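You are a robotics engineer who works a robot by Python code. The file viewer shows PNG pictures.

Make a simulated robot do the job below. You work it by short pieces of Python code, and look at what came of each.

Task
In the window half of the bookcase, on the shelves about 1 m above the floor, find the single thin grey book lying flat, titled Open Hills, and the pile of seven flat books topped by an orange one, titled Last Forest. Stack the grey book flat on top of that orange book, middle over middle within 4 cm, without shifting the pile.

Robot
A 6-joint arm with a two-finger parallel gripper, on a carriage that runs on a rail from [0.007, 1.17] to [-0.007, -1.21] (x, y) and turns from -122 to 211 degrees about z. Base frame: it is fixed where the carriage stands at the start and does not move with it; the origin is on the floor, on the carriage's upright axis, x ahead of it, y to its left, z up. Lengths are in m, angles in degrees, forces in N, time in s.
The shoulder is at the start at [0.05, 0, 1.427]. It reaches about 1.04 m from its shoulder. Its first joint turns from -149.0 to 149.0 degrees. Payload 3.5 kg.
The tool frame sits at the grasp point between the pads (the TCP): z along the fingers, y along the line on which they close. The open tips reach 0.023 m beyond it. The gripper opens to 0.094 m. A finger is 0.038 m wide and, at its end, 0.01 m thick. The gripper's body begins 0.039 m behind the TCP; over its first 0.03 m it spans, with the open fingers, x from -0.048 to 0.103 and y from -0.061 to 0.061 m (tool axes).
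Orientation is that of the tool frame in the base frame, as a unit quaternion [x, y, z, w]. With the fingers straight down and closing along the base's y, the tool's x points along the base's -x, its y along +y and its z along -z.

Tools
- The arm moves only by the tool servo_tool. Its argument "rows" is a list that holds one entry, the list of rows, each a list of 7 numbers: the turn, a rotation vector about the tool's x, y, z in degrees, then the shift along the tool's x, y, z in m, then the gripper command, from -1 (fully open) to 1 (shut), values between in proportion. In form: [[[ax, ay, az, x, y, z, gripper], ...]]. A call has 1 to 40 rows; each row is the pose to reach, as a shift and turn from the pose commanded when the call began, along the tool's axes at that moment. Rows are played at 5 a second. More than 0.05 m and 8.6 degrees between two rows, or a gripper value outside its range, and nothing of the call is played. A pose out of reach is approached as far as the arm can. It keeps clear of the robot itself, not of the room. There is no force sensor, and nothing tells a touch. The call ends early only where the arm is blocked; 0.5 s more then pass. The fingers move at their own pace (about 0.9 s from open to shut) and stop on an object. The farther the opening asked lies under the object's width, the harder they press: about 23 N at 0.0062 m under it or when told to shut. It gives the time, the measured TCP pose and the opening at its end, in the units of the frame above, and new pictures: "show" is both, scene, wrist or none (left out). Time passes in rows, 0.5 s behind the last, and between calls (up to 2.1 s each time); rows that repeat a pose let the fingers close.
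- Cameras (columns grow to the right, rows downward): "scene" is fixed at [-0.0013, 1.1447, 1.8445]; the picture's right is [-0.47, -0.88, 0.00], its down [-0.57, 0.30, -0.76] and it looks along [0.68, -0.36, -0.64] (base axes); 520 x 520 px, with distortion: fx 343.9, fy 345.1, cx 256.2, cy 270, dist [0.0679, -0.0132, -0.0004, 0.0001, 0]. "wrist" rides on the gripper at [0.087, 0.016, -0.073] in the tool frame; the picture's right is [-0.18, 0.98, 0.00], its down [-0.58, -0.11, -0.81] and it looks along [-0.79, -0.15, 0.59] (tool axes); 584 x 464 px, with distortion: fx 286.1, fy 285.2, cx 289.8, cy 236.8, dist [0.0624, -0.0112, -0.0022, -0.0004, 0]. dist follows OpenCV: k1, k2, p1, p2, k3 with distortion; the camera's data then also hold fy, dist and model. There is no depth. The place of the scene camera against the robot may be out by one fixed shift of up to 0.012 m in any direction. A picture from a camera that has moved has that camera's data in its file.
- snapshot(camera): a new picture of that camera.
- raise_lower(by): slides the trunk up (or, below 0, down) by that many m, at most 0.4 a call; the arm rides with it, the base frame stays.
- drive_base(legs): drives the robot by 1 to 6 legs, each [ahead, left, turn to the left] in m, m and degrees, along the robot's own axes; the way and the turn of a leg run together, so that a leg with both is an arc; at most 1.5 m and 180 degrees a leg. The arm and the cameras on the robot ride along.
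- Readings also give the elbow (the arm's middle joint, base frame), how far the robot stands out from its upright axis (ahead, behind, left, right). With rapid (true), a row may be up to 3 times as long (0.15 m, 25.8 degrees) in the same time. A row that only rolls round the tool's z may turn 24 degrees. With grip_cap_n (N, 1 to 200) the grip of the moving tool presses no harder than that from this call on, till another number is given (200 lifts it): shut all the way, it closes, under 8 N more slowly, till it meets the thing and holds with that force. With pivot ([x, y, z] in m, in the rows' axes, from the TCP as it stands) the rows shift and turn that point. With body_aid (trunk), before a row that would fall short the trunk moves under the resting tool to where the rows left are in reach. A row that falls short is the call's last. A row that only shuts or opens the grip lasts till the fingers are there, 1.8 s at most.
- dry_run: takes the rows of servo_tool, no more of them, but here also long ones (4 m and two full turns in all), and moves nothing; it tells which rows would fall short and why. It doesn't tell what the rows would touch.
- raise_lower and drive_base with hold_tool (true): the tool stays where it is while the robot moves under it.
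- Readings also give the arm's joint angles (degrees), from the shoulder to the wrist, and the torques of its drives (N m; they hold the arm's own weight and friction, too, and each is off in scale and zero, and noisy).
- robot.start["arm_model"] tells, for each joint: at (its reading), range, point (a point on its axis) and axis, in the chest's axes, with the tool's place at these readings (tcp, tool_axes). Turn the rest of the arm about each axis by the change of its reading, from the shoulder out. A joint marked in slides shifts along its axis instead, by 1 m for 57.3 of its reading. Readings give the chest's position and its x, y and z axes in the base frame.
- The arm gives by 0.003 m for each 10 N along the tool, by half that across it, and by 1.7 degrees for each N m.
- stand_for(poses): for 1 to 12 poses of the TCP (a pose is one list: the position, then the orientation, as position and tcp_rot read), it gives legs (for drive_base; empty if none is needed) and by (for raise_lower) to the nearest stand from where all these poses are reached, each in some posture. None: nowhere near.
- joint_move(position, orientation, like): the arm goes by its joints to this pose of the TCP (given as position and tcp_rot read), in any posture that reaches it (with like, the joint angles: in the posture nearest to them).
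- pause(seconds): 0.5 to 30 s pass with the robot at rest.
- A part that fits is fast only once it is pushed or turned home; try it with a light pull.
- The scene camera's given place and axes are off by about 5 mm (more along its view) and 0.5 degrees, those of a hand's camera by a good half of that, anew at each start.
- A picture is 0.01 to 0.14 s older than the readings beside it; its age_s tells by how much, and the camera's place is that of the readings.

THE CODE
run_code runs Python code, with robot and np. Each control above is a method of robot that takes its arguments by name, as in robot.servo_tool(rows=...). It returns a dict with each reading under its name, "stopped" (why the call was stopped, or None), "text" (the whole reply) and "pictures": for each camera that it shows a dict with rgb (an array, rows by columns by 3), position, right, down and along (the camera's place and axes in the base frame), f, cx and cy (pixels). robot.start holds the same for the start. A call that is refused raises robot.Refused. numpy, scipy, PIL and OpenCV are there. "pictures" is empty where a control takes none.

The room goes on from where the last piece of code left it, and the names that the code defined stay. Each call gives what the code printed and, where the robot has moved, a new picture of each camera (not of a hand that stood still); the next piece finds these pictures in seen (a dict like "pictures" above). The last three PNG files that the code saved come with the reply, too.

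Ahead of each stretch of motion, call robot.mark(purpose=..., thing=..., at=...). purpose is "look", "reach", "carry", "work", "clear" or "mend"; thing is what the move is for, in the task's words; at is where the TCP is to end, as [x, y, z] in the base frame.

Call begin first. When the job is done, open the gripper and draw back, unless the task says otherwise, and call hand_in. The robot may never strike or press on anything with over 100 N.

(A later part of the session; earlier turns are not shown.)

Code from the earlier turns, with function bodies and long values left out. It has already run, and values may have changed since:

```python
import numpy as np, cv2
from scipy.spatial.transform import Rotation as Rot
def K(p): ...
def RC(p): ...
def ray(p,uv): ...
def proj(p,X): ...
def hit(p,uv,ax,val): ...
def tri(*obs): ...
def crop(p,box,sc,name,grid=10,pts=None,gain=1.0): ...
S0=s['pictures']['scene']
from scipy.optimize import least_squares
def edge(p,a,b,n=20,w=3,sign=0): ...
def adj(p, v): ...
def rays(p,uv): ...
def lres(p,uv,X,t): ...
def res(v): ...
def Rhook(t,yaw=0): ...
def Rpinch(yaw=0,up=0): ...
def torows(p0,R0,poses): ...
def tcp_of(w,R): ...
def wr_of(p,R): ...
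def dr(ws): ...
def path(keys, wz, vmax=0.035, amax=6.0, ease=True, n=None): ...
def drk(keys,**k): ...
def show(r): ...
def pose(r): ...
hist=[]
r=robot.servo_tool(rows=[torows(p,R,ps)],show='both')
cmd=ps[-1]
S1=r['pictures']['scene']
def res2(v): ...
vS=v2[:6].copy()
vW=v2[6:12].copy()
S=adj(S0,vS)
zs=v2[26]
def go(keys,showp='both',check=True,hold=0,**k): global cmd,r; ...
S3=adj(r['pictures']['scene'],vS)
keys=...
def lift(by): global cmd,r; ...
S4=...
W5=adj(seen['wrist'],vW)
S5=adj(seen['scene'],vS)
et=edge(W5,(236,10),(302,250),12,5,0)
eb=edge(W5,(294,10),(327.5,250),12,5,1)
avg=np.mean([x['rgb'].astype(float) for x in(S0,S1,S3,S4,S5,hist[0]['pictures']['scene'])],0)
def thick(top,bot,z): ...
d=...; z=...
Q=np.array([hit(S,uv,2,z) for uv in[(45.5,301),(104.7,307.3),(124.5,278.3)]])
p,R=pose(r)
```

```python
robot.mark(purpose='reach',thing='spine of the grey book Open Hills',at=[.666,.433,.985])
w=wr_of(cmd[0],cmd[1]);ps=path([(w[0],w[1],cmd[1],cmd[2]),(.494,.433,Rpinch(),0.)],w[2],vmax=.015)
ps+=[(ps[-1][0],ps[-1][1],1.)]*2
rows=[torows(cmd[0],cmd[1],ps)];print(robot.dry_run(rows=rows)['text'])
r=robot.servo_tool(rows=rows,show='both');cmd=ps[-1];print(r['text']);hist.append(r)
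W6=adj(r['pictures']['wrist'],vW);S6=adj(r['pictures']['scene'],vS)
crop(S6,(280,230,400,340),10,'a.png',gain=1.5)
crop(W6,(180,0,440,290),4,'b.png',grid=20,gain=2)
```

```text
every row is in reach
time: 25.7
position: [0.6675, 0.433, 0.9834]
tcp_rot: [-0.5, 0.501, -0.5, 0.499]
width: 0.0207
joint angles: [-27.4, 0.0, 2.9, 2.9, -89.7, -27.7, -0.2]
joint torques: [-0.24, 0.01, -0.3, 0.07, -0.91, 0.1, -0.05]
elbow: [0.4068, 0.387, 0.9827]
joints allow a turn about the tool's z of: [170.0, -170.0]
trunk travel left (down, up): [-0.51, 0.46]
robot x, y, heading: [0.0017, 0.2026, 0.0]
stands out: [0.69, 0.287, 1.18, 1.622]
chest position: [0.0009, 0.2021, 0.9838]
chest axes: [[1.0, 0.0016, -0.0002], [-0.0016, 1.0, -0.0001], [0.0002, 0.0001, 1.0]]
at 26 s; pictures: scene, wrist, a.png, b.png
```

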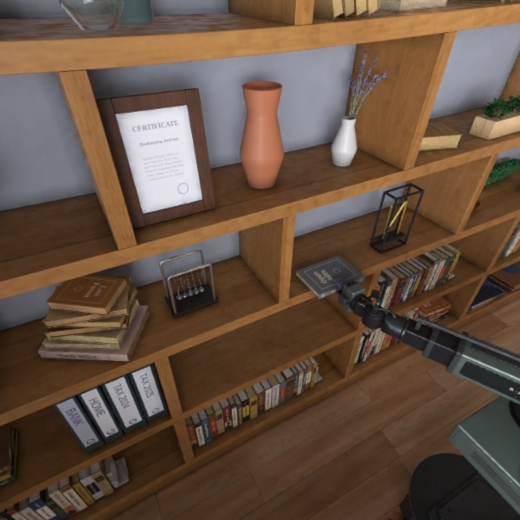

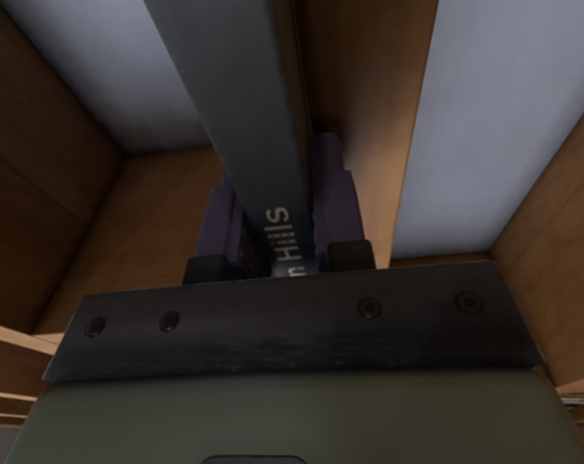

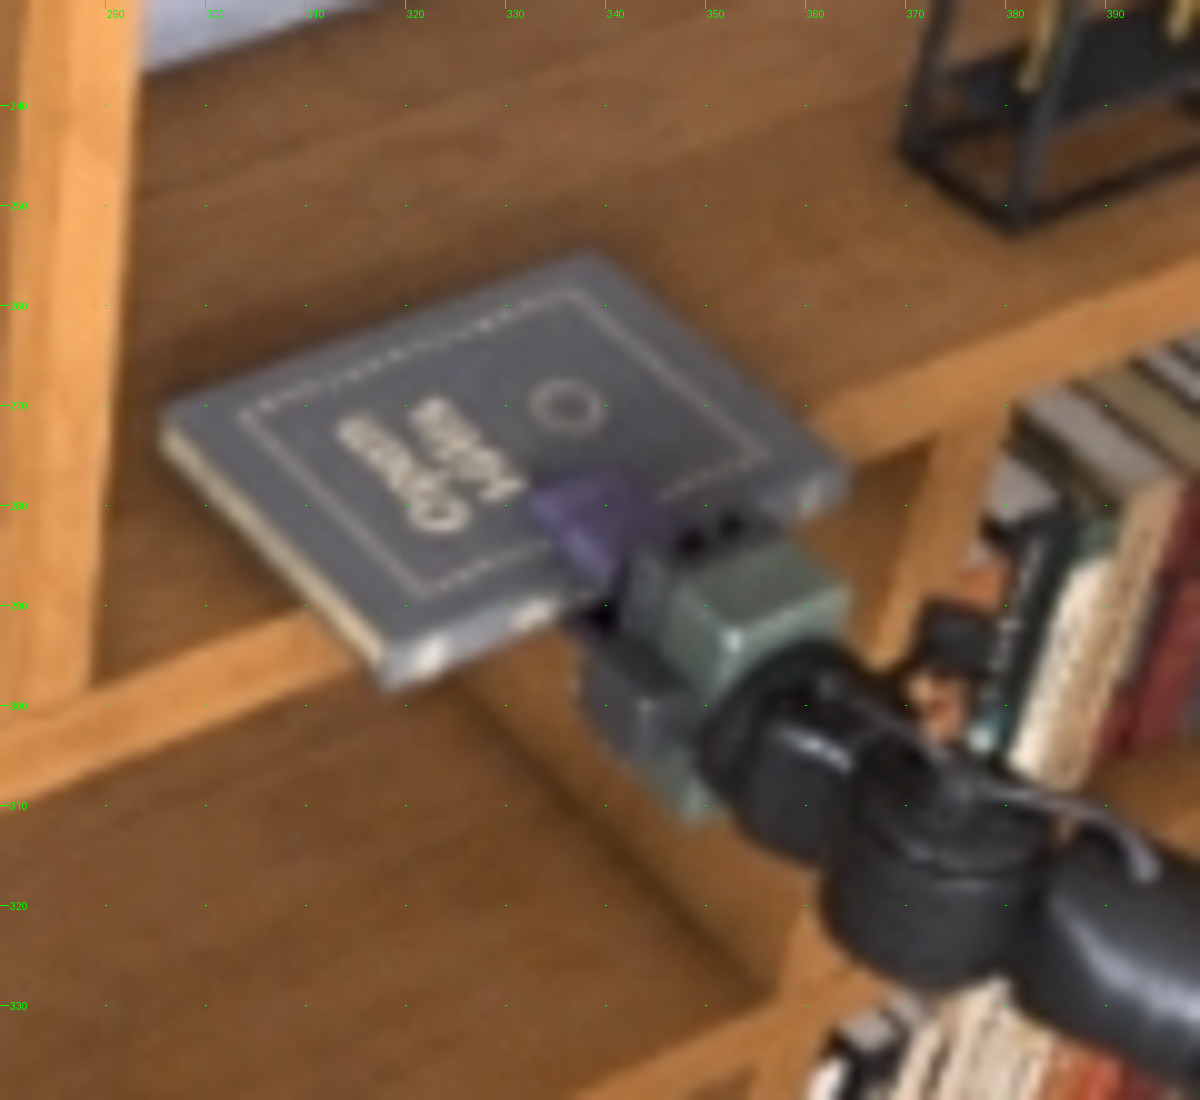

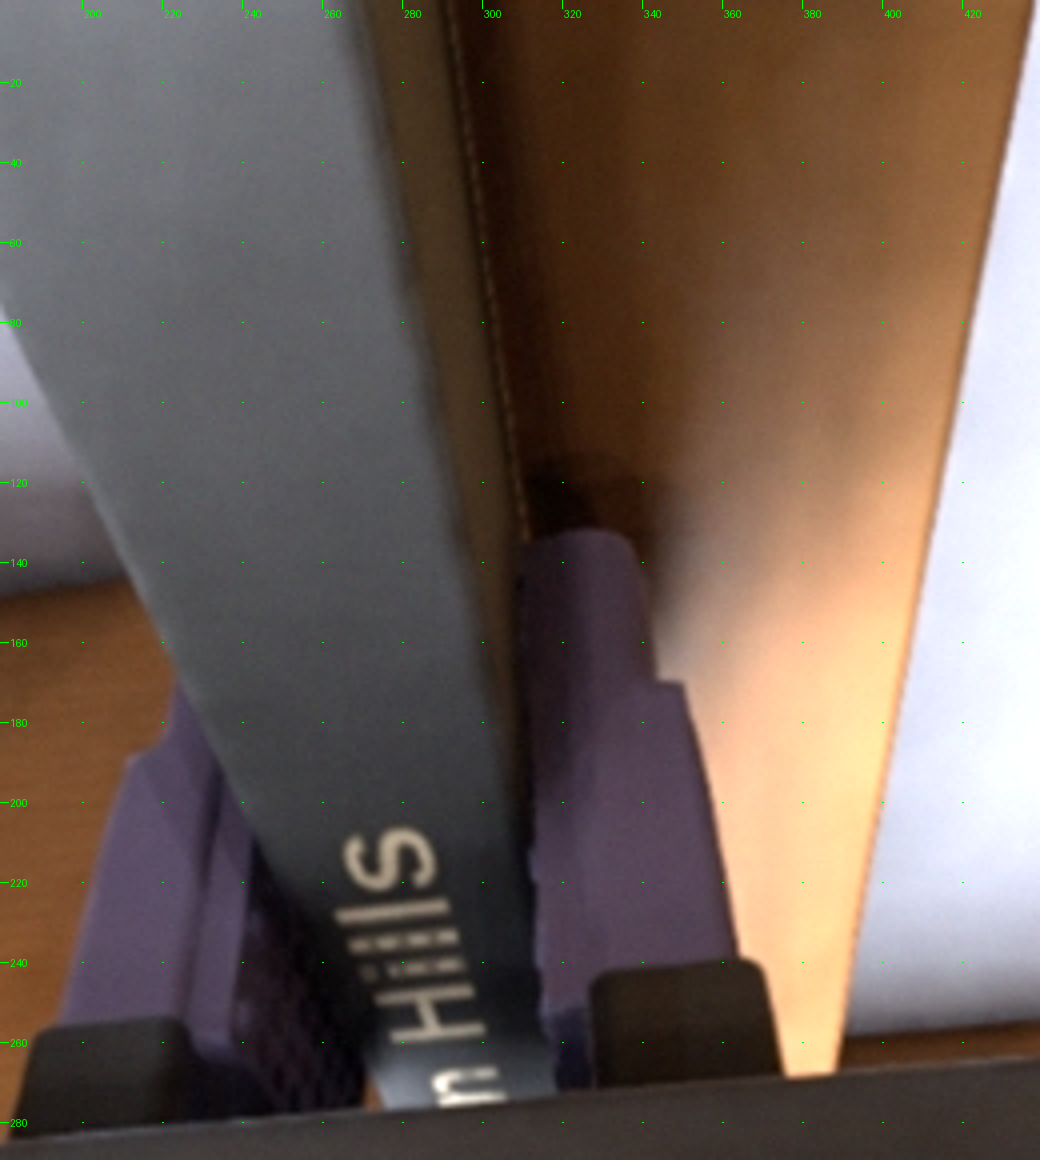

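```python
robot.mark(purpose='carry',thing='grey book Open Hills to the top of the orange book Last Forest',at=[.795,1.271,1.170])
lift(.03)
W7=adj(robot.snapshot(camera='wrist')['pictures']['wrist'],vW);S7=adj(robot.snapshot(camera='scene')['pictures']['scene'],vS)
crop(S7,(280,230,400,340),10,'a.png',gain=1.5)
crop(W7,(180,0,440,290),4,'b.png',grid=20,gain=2)
```

```text
time: 26.5
position: [0.6665, 0.432, 1.0152]
tcp_rot: [-0.502, 0.503, -0.498, 0.497]
width: 0.0207
joint angles: [-27.4, 0.0, 2.9, 2.9, -89.0, -27.5, -0.9]
joint torques: [0.15, 0.01, 0.1, 0.09, -1.03, 0.01, -0.01]
elbow: [0.4059, 0.3859, 1.0153]
trunk travel left (down, up): [-0.54, 0.43]
robot x, y, heading: [0.0017, 0.2026, 0.0]
stands out: [0.69, 0.287, 1.18, 1.622]
chest position: [0.0005, 0.2011, 1.0162]
chest axes: [[1.0, 0.0016, -0.0001], [-0.0016, 1.0, 0.0], [0.0001, 0.0, 1.0]]
cmd [0.666  0.433  1.0154] err [ 0.0005 -0.001  -0.0002]
at 27 s; pictures: scene, wrist, a.png, b.png
```

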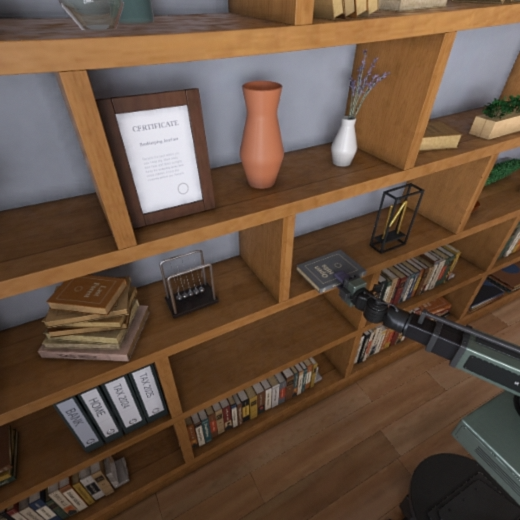

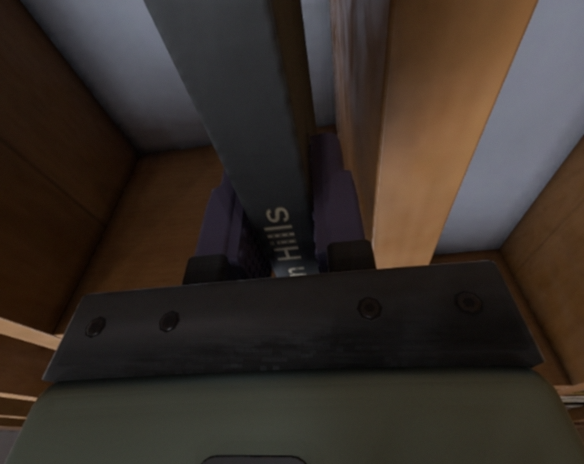

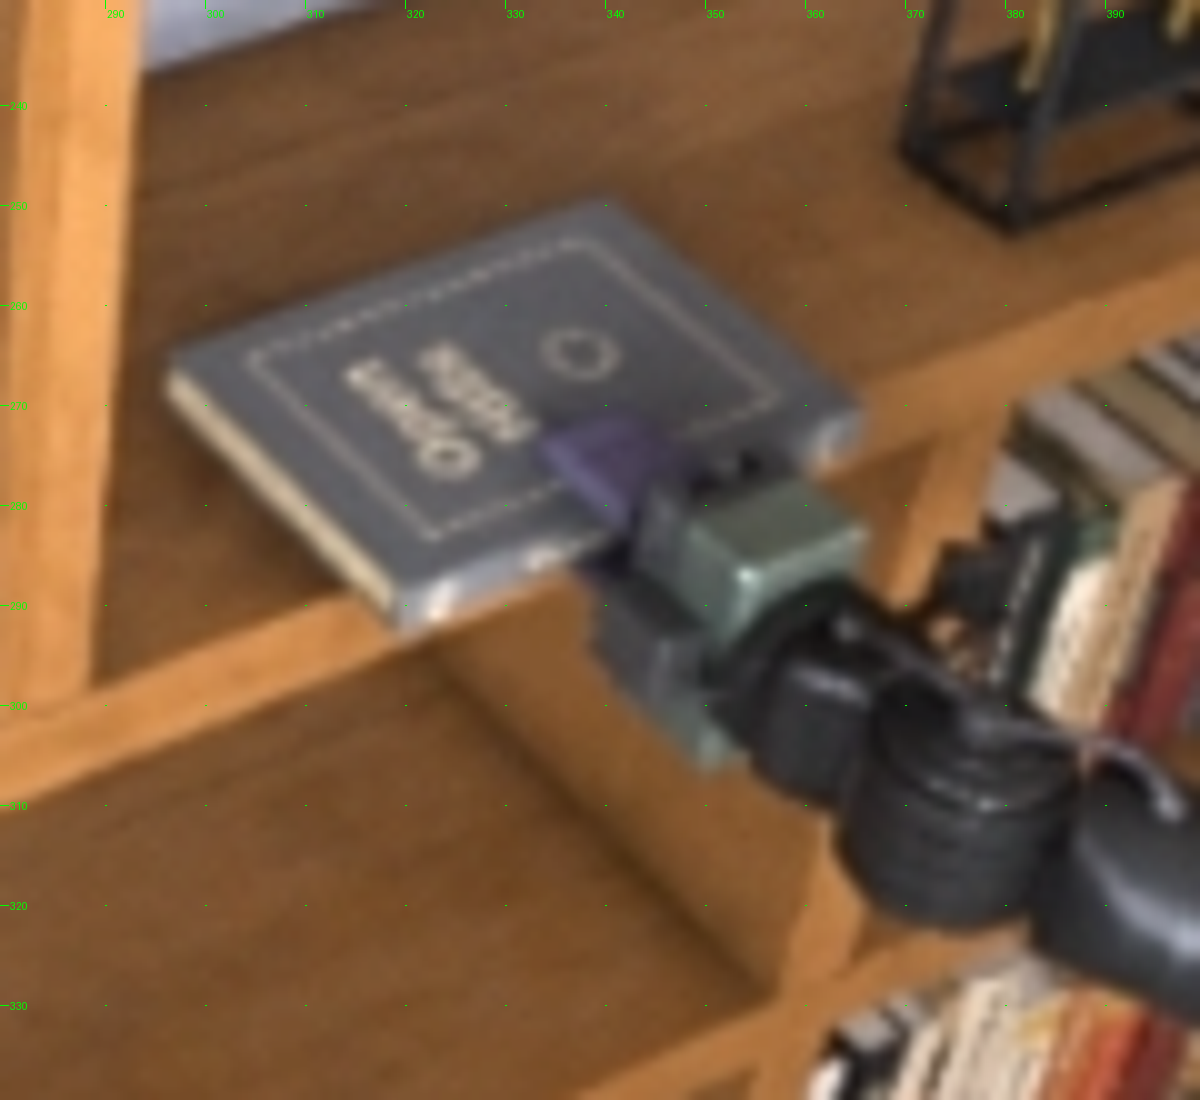

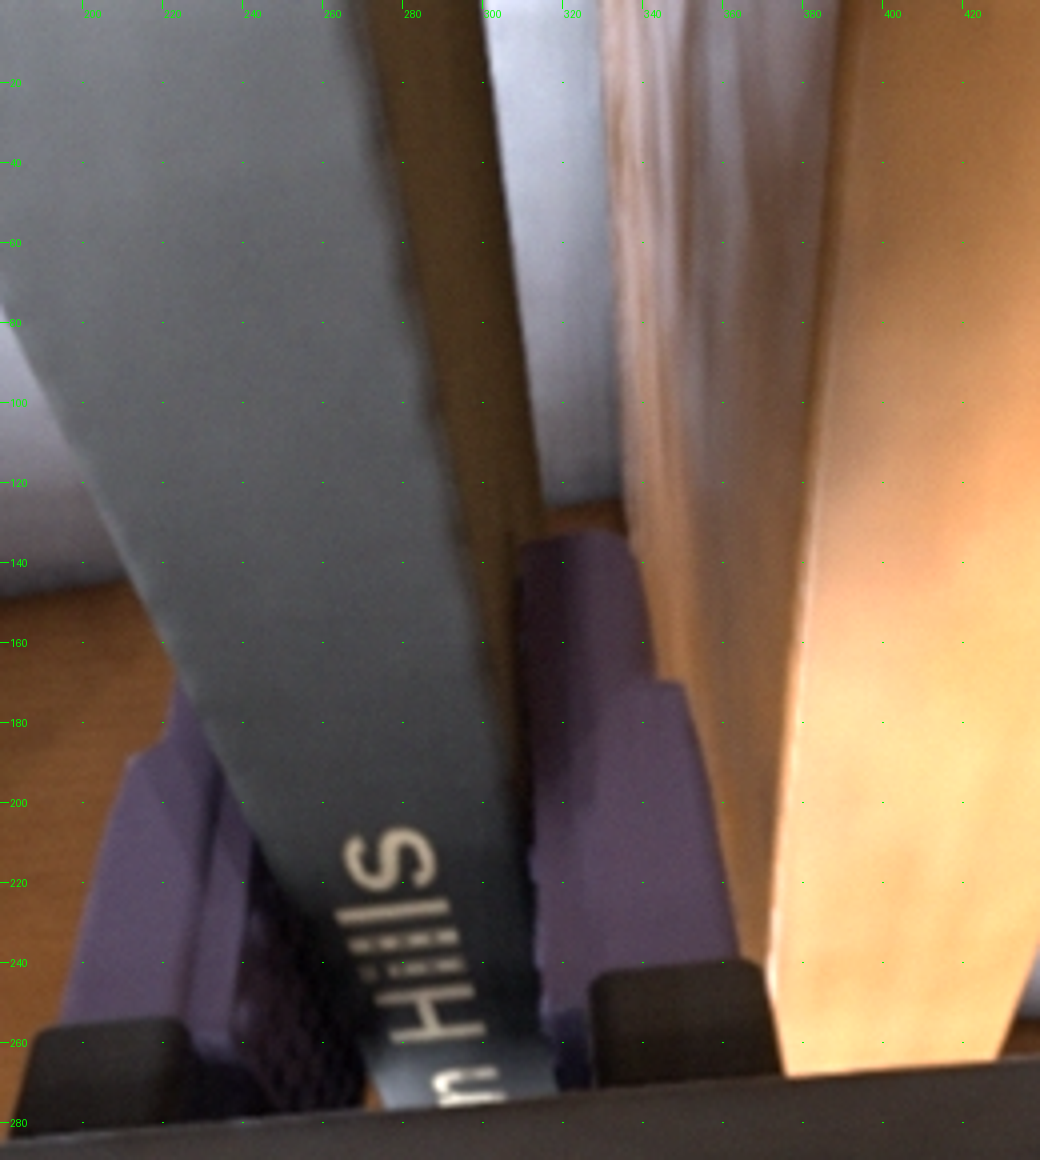

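```python
print('visible left limit',hit(S,(0,413),2,zs).round(3),hit(S,(0,331),2,zs).round(3))
lift(.182)
go([(.41,.445,Rpinch(),1),(.358,.50,Rpinch(),1)],vmax=.025)
```

```text
visible left limit [0.712 1.498 0.974] [1.019 1.503 0.974]
time: 29.1
position: [0.6678, 0.4323, 1.1956]
tcp_rot: [-0.5, 0.501, -0.5, 0.5]
width: 0.0207
joint angles: [-27.3, 0.0, 2.9, 2.9, -89.8, -27.5, -0.2]
joint torques: [-0.47, 0.01, -0.19, -0.04, -1.06, -0.05, -0.01]
elbow: [0.4058, 0.3858, 1.1951]
trunk travel left (down, up): [-0.722, 0.248]
robot x, y, heading: [0.0017, 0.2026, 0.0]
stands out: [0.69, 0.287, 1.18, 1.622]
chest position: [0.0007, 0.2012, 1.1955]
chest axes: [[1.0, 0.0016, -0.0003], [-0.0016, 1.0, -0.0001], [0.0003, 0.0001, 1.0]]
cmd [0.666  0.433  1.1974] err [ 0.0018 -0.0007 -0.0018]
9 every row is in reach
time: 31.5
position: [0.5325, 0.499, 1.1958]
tcp_rot: [-0.5, 0.5, -0.5, 0.5]
width: 0.0207
joint angles: [-43.9, 0.0, 0.8, 0.8, -90.0, -44.0, 0.0]
joint torques: [0.33, 0.02, -0.21, -0.08, -1.47, 0.05, -0.04]
elbow: [0.2876, 0.4313, 1.1973]
joints allow a turn about the tool's z of: [170.0, -170.0]
trunk travel left (down, up): [-0.722, 0.248]
robot x, y, heading: [0.0016, 0.2026, 0.0]
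stands out: [0.555, 0.287, 1.18, 1.622]
chest position: [0.0007, 0.2012, 1.1956]
chest axes: [[1.0, 0.0016, -0.0003], [-0.0016, 1.0, 0.0], [0.0003, 0.0, 1.0]]
cmd [0.53   0.5    1.1974] err [ 0.0025 -0.001  -0.0016] [-0. -0. -0.]
at 32 s; pictures: scene, wrist
```

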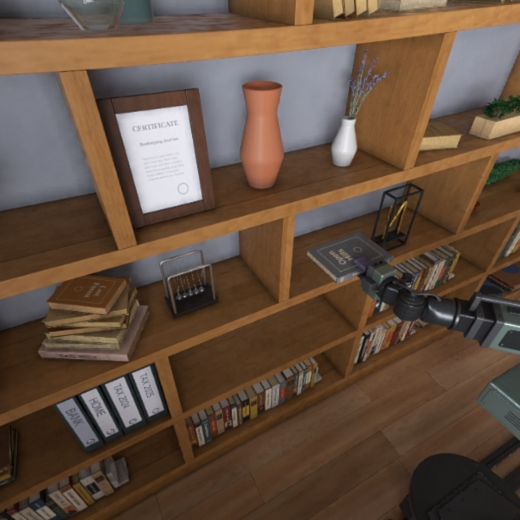

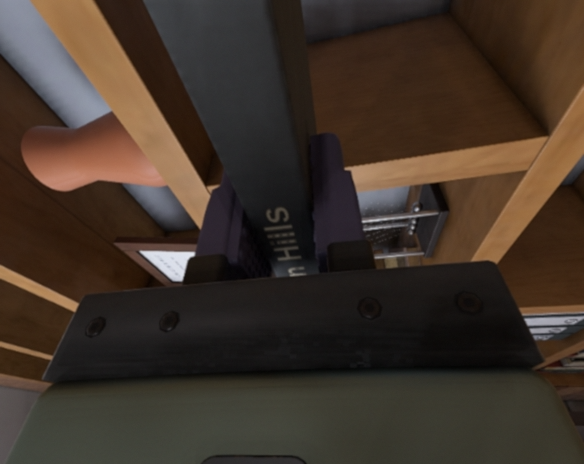

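```python
rprev=r
r=robot.drive_base(legs=[[0,.72,0]]);print(r['text']);hist.append(r)
```

```text
time: 35.5
position: [0.5394, 1.2116, 1.1951]
tcp_rot: [0.498, -0.502, 0.503, -0.497]
width: 0.0207
joint angles: [-43.9, 0.0, 0.8, 0.8, -90.0, -44.0, 0.0]
joint torques: [0.33, 0.0, 0.23, 0.17, -1.46, 0.09, -0.05]
elbow: [0.2932, 1.1438, 1.1944]
trunk travel left (down, up): [-0.721, 0.249]
robot x, y, heading: [0.0014, 0.919, -0.4]
stands out: [0.555, 0.287, 0.462, 2.338]
chest position: [0.005, 0.9175, 1.1955]
chest axes: [[1.0, -0.0069, -0.0002], [0.0069, 1.0, 0.0001], [0.0002, -0.0001, 1.0]]
at 35 s; pictures: scene, wrist
```

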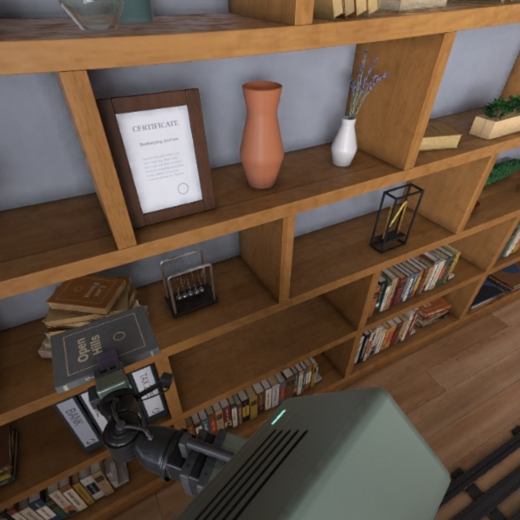

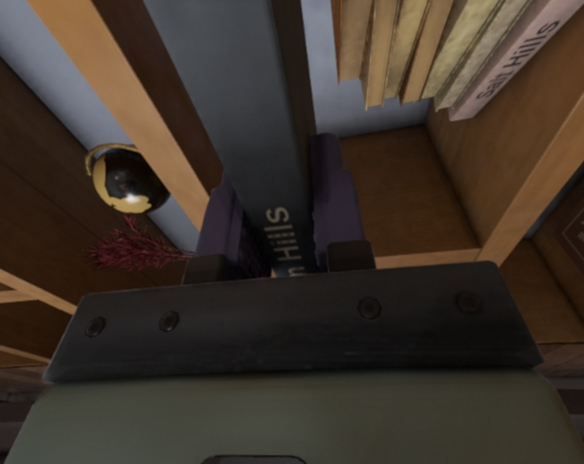

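```python
W8=adj(seen['wrist'],vW);S8=adj(seen['scene'],vS);r8=r
print('left wall',hit(W8,(428,124),2,zs).round(3),hit(W8,(482,248),2,zs).round(3))
crop(W8,(290,0,584,150),5,'a.png',gain=2)
crop(S8,(30,265,190,410),9,'b.png',gain=1.5)
```

```text
left wall [1.002 1.511 0.974] [0.707 1.524 0.974]
at 35 s; pictures: a.png, b.png
```

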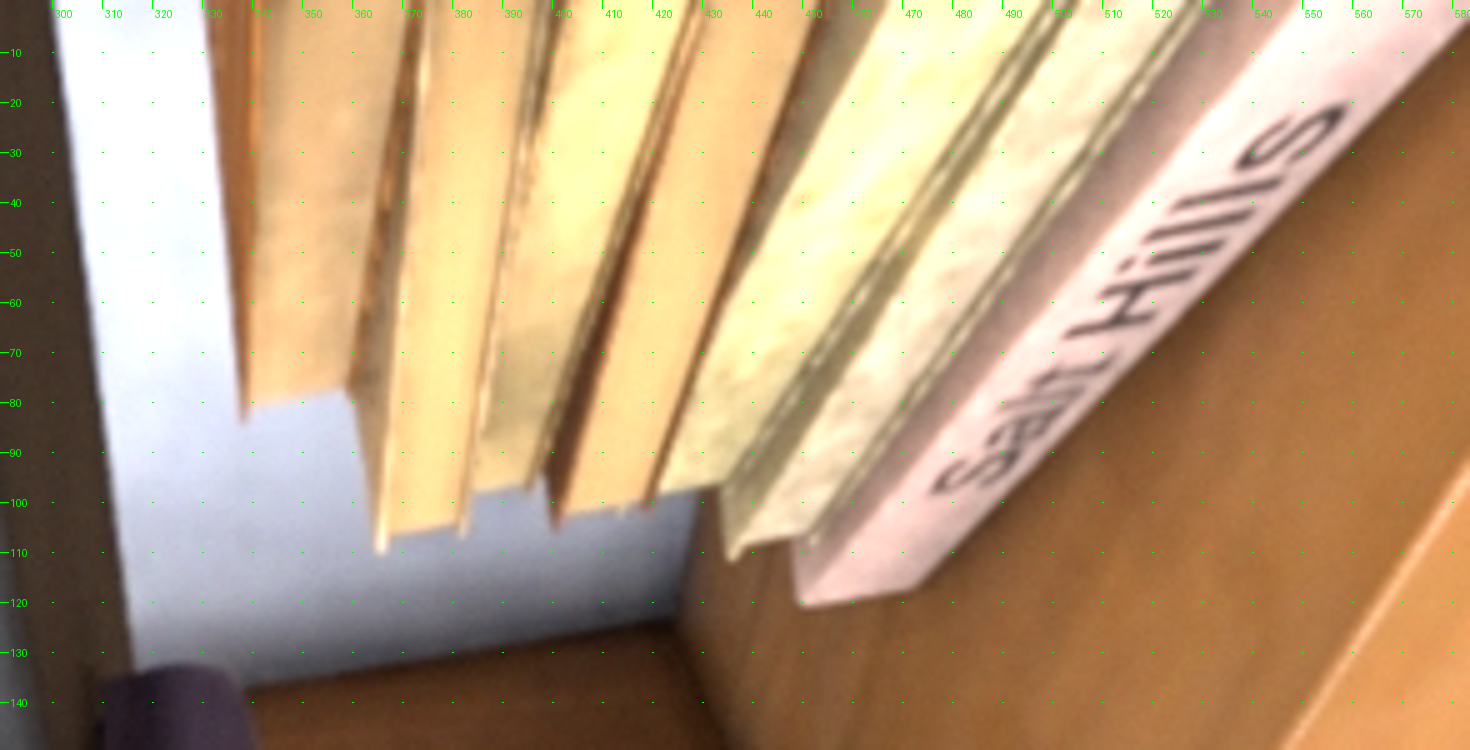

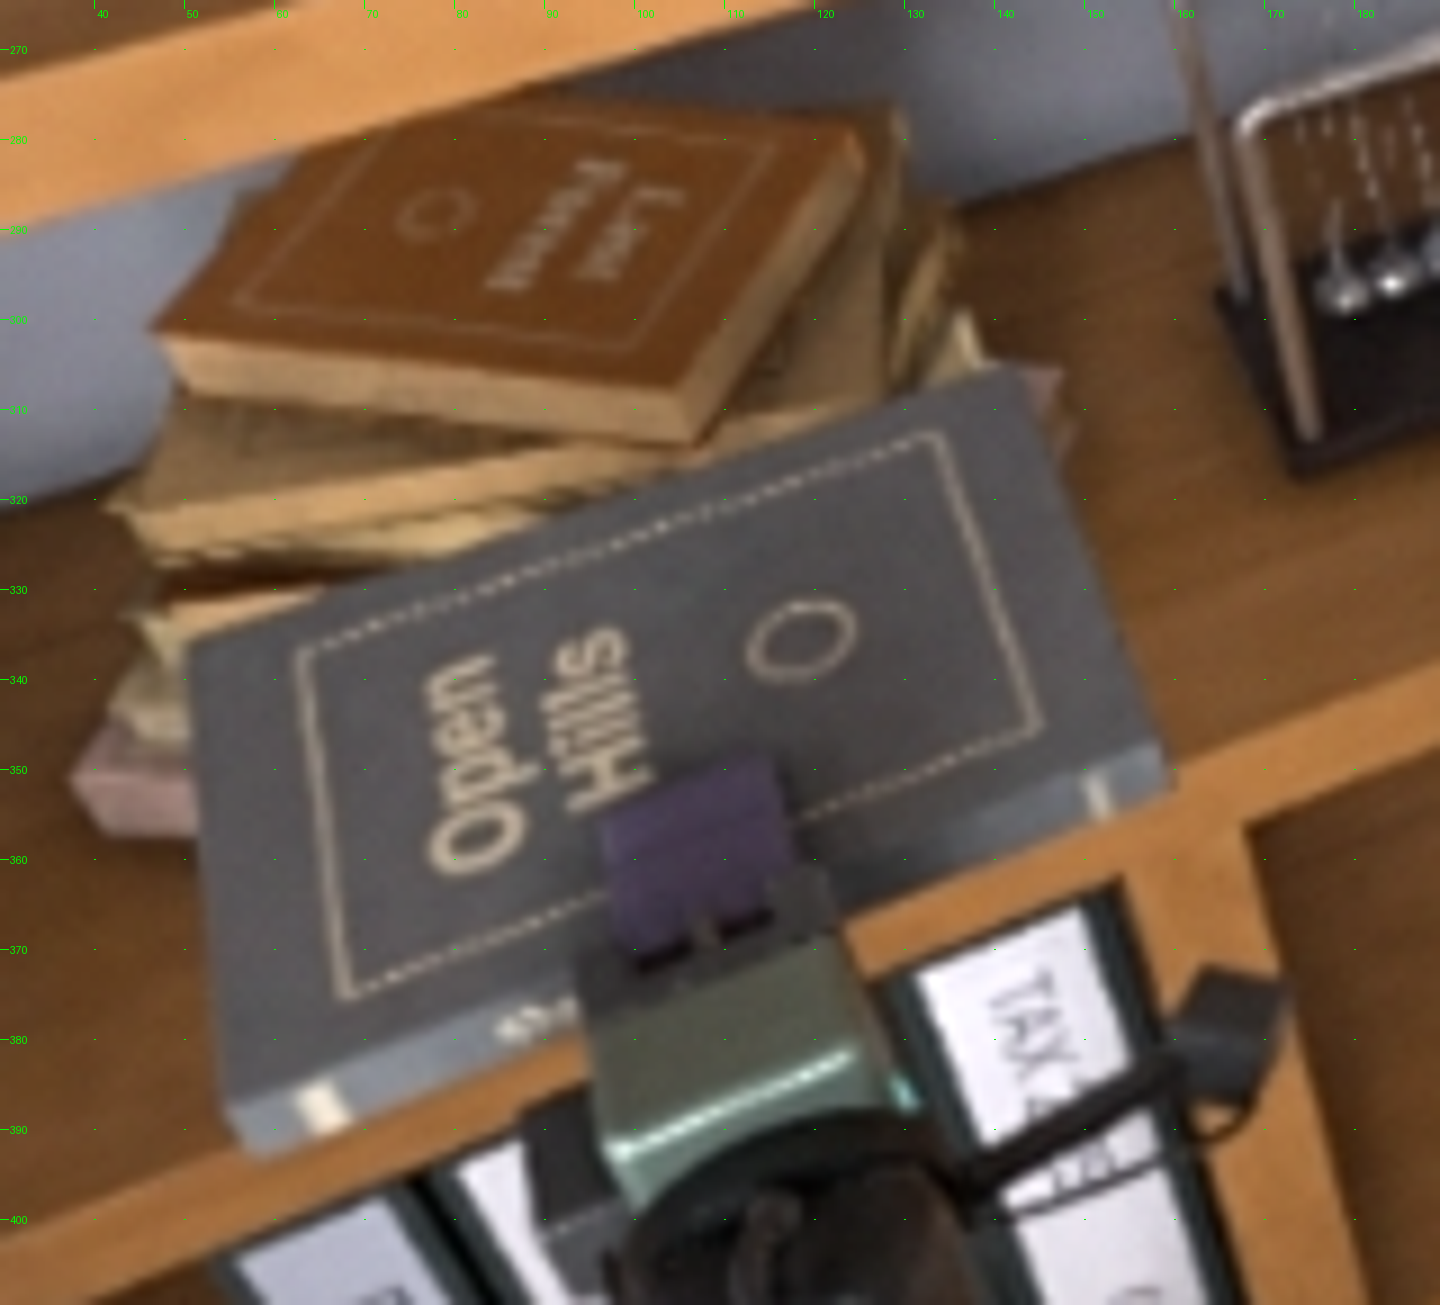

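```python
print('orange corner',tri((S8,(45.7,301)),(W8,(338.3,84.5))),'tan',tri((S8,(41,321)),(W8,(365.3,110.5))),'pink',tri((S8,(37.2,351)),(W8,(449.5,121))))
p,R=pose(r8)
G=np.array([hit(S8,uv,2,p[2]+.0103) for uv in[(49.7,335.7),(142.3,304.3),(158,346.7),(54.6,387.5)]]);print(G.round(4),G.mean(0),R.inv().apply(G-p).round(4))
# the command rode along with the carriage
cmd=(p+[-.001,0,.0015],R,1.)
go([(.41,1.32,Rpinch(-22),1),(.49,1.377,Rpinch(-37),1)],vmax=.03,amax=4.5)
```

```text
orange corner (array([0.8635, 1.3264, 1.1565]), [0.0027, 0.0027]) tan (array([0.8277, 1.3495, 1.1253]), [0.0013, 0.0013]) pink (array([0.844 , 1.399 , 1.0077]), [0.0011, 0.0011])
[[0.6775 1.3112 1.2054]
 [0.6761 1.1029 1.2054]
 [0.5274 1.1052 1.2054]
 [0.5293 1.3122 1.2054]] [0.60256271 1.2078811  1.2054    ] [[-0.101  -0.0105  0.1371]
 [ 0.1074 -0.0101  0.1378]
 [ 0.1065 -0.0101 -0.011 ]
 [-0.1005 -0.0105 -0.0111]]
11 every row is in reach
time: 38.1
position: [0.6281, 1.2749, 1.1936]
tcp_rot: [-0.315, 0.634, -0.631, 0.317]
width: 0.0207
joint angles: [-46.9, 0.0, 6.7, 6.7, -89.8, -83.4, 0.3]
joint torques: [0.29, 0.01, 0.07, 0.06, -2.12, 0.07, -0.01]
elbow: [0.4236, 1.3057, 1.194]
joints allow a turn about the tool's z of: [170.0, -170.0]
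trunk travel left (down, up): [-0.721, 0.249]
robot x, y, heading: [0.0014, 0.9193, -0.4]
stands out: [0.65, 0.287, 0.514, 2.339]
chest position: [0.0062, 0.9188, 1.1959]
chest axes: [[1.0, -0.0068, -0.0003], [0.0068, 1.0, -0.0001], [0.0003, 0.0001, 1.0]]
cmd [0.6274 1.2735 1.1966] err [ 0.0007  0.0014 -0.003 ] [ 0.29 -0.04  0.09]
at 38 s; pictures: scene, wrist
```

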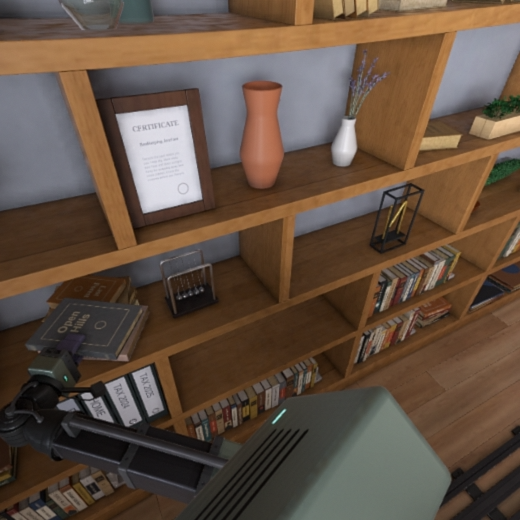

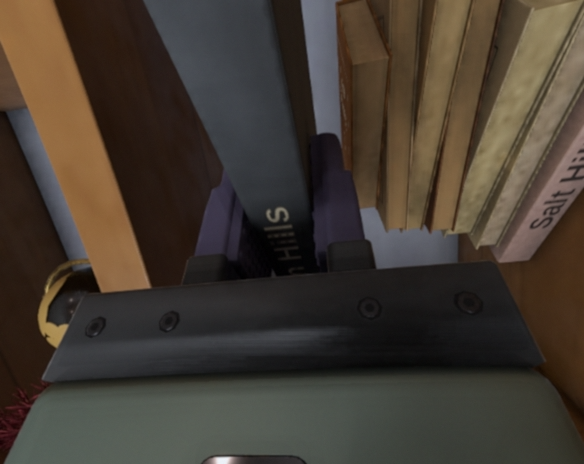

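```python
W9=adj(seen['wrist'],vW);S9=adj(seen['scene'],vS);r9=r
crop(W9,(310,0,430,120),10,'a.png',gain=2.2)
crop(W9,(320,150,560,280),6,'b.png',gain=2.2)
print(proj(W9,Q).round(1),W9['position'])
```

```text
[[349.1 209.4]
 [344.4  55.6]
 [331.5  -3.5]] [0.520792   1.24921795 1.1789868 ]
at 38 s; pictures: a.png, b.png
```

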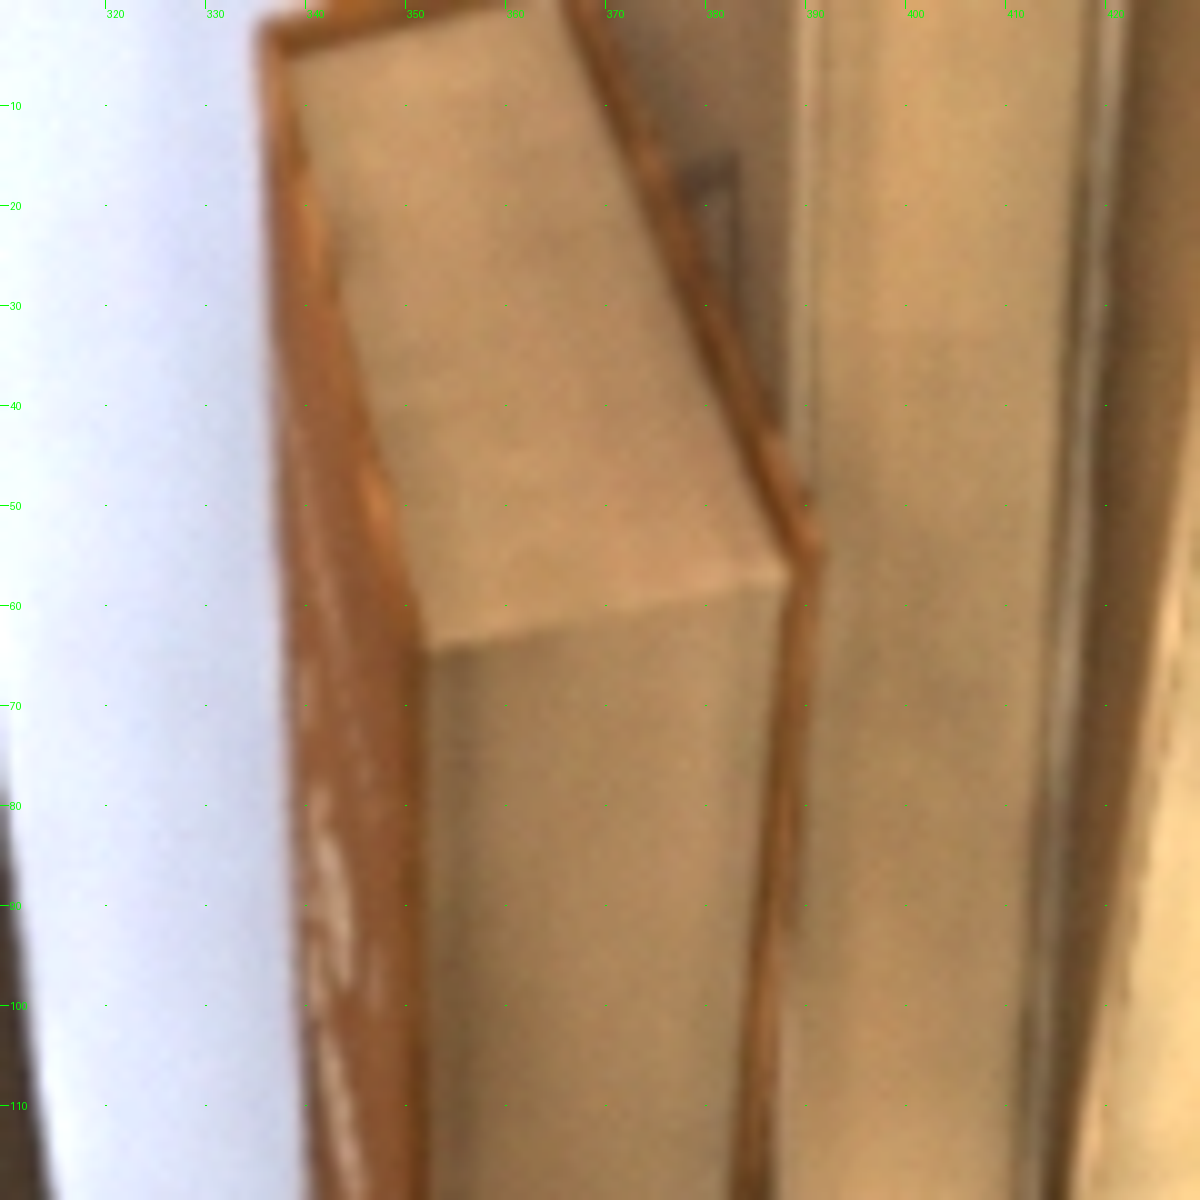

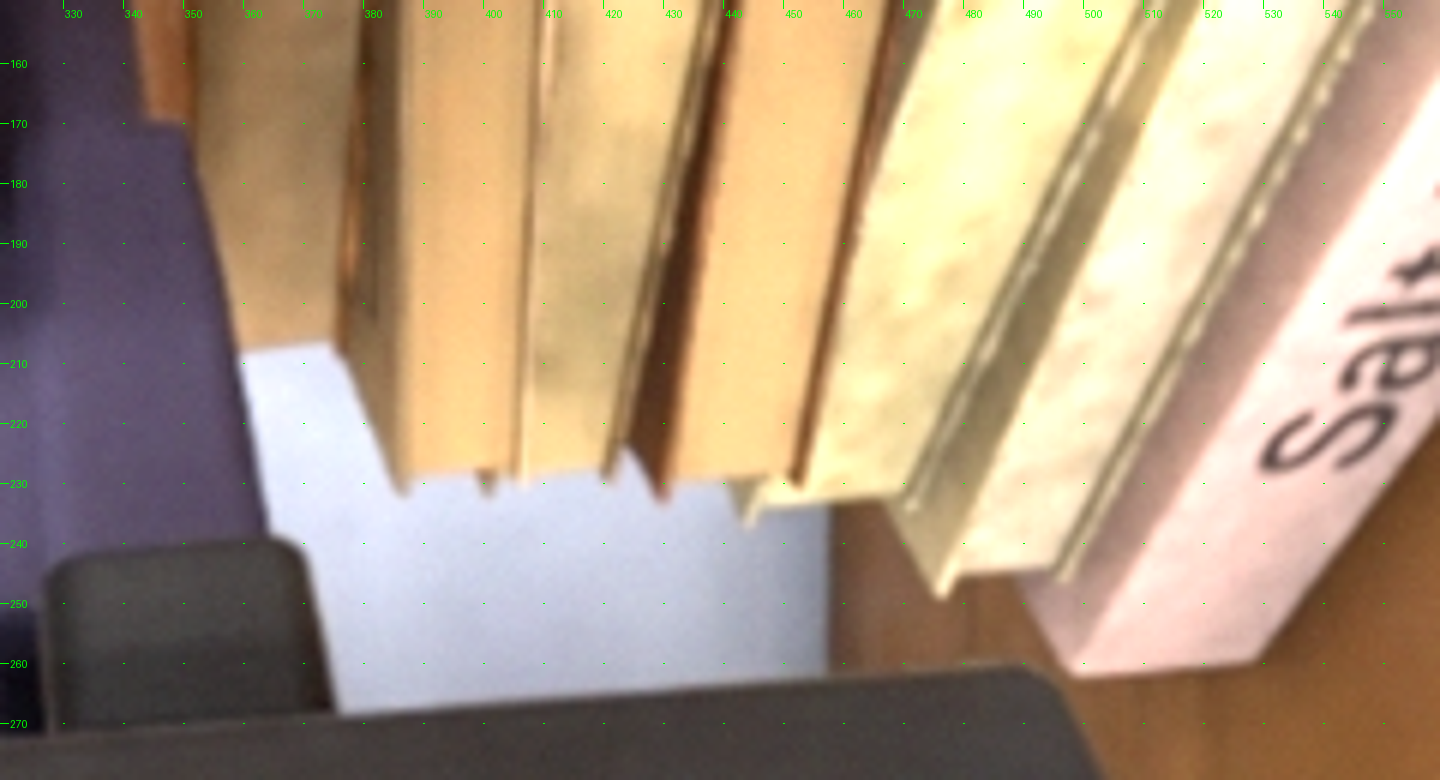

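```python
def res3(v):
    Sx=adj(S,v[:6]);A=adj(W8,v[6:12]+v[12:18]);B=adj(W9,v[6:12]+v[18:24]);cx,cy,zt,a,l,d,t=v[24:31];X=v[31:].reshape(-1,3);r=[]
    r+=list(v[:3]/.003)+list(v[3:6]/np.radians(.15))+list(v[6:9]/.0015)+list(v[9:12]/np.radians(.2))
    for i in(12,18): r+=list(v[i:i+3]/.001)+list(v[i+3:i+6]/np.radians(.2))
    Rb=Rot.from_euler('z',a);cn=lambda i,j,k:np.array([cx,cy,zt])+Rb.apply([i*d/2,j*l/2,-k*t])
    for cam,c,uv in[(Sx,(-1,1,0),(45.5,301)),(A,(-1,1,0),(338,84.5)),(Sx,(-1,-1,0),(104.7,307.3)),(B,(-1,-1,0),(348.5,62.5)),(Sx,(1,-1,0),(124.5,278.3)),(B,(1,-1,0),(335,2)),(Sx,(-1,-1,1),(107,314.4)),(B,(-1,-1,1),(392,55.5)),(B,(-1,1,1),(377,209.5))]:
        r+=list((proj(cam,cn(*c))[0]-uv)/.8)
    for x,o in zip(X,[((41,321),(365.3,110.5),(386.3,232)),((37.2,351),(449.5,121),(498,262)),((41,357.3),(472.5,117.3),(528.5,259.5))]):
        for cam,uv in zip((Sx,A,B),o): r+=list((proj(cam,x)[0]-uv)/.8)
    r.append((X[2,2]-.975)/.0015)
    return np.array(r)
sol=least_squares(res3,np.r_[np.zeros(24),.86,1.22,1.157,-.645,.167,.119,.027,.825,1.35,1.13,.845,1.4,1.007,.845,1.4,.975]);v3=sol.x
print(v3[:24].round(4));print(v3[24:31].round(4),np.degrees(v3[27]),v3[31:].round(4),np.sqrt(np.mean(sol.fun**2)))
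print(np.sqrt(np.diag(np.linalg.inv(sol.jac.T@sol.jac)))[24:31].round(4))
oc=v3[24:27].copy();oa=np.degrees(v3[27]);od=v3[29]
Rf=Rpinch(oa);zf=Rf.apply([0,0,1]);xf_=Rf.apply([1,0,0])
gap=.007
pf=oc-zf*(od/2+gap+.024)-xf_*.003;print('TCP',pf,'wrist',wr_of(pf,Rf),'book centre offset',(pf+zf*.063+xf_*.003-oc).round(4))
print('tan corner in tool',Rf.inv().apply(v3[31:34]-(pf+[0,0,.0103])).round(3))
```

```text
[-0.0015  0.0005 -0.0002  0.0001 -0.001   0.0002 -0.0003 -0.0002 -0.0008
  0.0005 -0.     -0.0006 -0.     -0.0004 -0.0002  0.0021 -0.0002  0.0002
 -0.0001  0.0003 -0.0001 -0.0015  0.0002 -0.0008]
[ 0.8661  1.2253  1.156  -0.6518  0.1691  0.1218  0.0297] -37.343593114933434 [0.8294 1.3485 1.1244 0.851  1.403  1.0039 0.8505 1.4029 0.9749] 0.5325088789192576
[0.0034 0.0023 0.0017 0.0083 0.0024 0.0029 0.0007]
TCP [0.79482706 1.2834171  1.15601565] wrist [0.65808496 1.38775118 1.15601565] book centre offset [-0.023   0.0175  0.    ]
tan corner in tool [-0.073  0.042 -0.012]
at 38 s; pictures: none, as the robot has not moved
```

```python
gap=.005
pf=oc-zf*(od/2+gap+.024)-xf_*.003;wf=wr_of(pf,Rf)
robot.mark(purpose='carry',thing='grey book Open Hills onto the orange book Last Forest',at=[float(pf[0]),float(pf[1]),1.167])
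go([(wf[0],wf[1],Rf,1)],vmax=.022)
W10=adj(r['pictures']['wrist'],vW);S10=adj(r['pictures']['scene'],vS);r10=r
crop(W10,(280,0,584,280),4,'a.png',grid=20,gain=2.2)
crop(S10,(0,250,160,400),9,'b.png',gain=1.5)
```

```text
10 every row is in reach
time: 40.5
position: [0.7978, 1.2829, 1.1943]
tcp_rot: [-0.315, 0.634, -0.633, 0.312]
width: 0.0207
joint angles: [-38.2, 0.0, 10.5, 10.5, -89.8, -75.1, -0.2]
joint torques: [-0.2, 0.01, 0.16, 0.23, -2.0, -0.11, -0.03]
elbow: [0.5789, 1.3257, 1.1929]
joints allow a turn about the tool's z of: [170.0, -170.0]
trunk travel left (down, up): [-0.721, 0.249]
robot x, y, heading: [0.0014, 0.9193, -0.4]
stands out: [0.819, 0.287, 0.525, 2.339]
chest position: [0.0062, 0.9188, 1.1959]
chest axes: [[1.0, -0.0068, -0.0003], [0.0068, 1.0, -0.0001], [0.0003, 0.0001, 1.0]]
cmd [0.7964 1.2822 1.1966] err [ 0.0014  0.0007 -0.0023] [-0.04  0.25  0.  ]
at 40 s; pictures: scene, wrist, a.png, b.png
```

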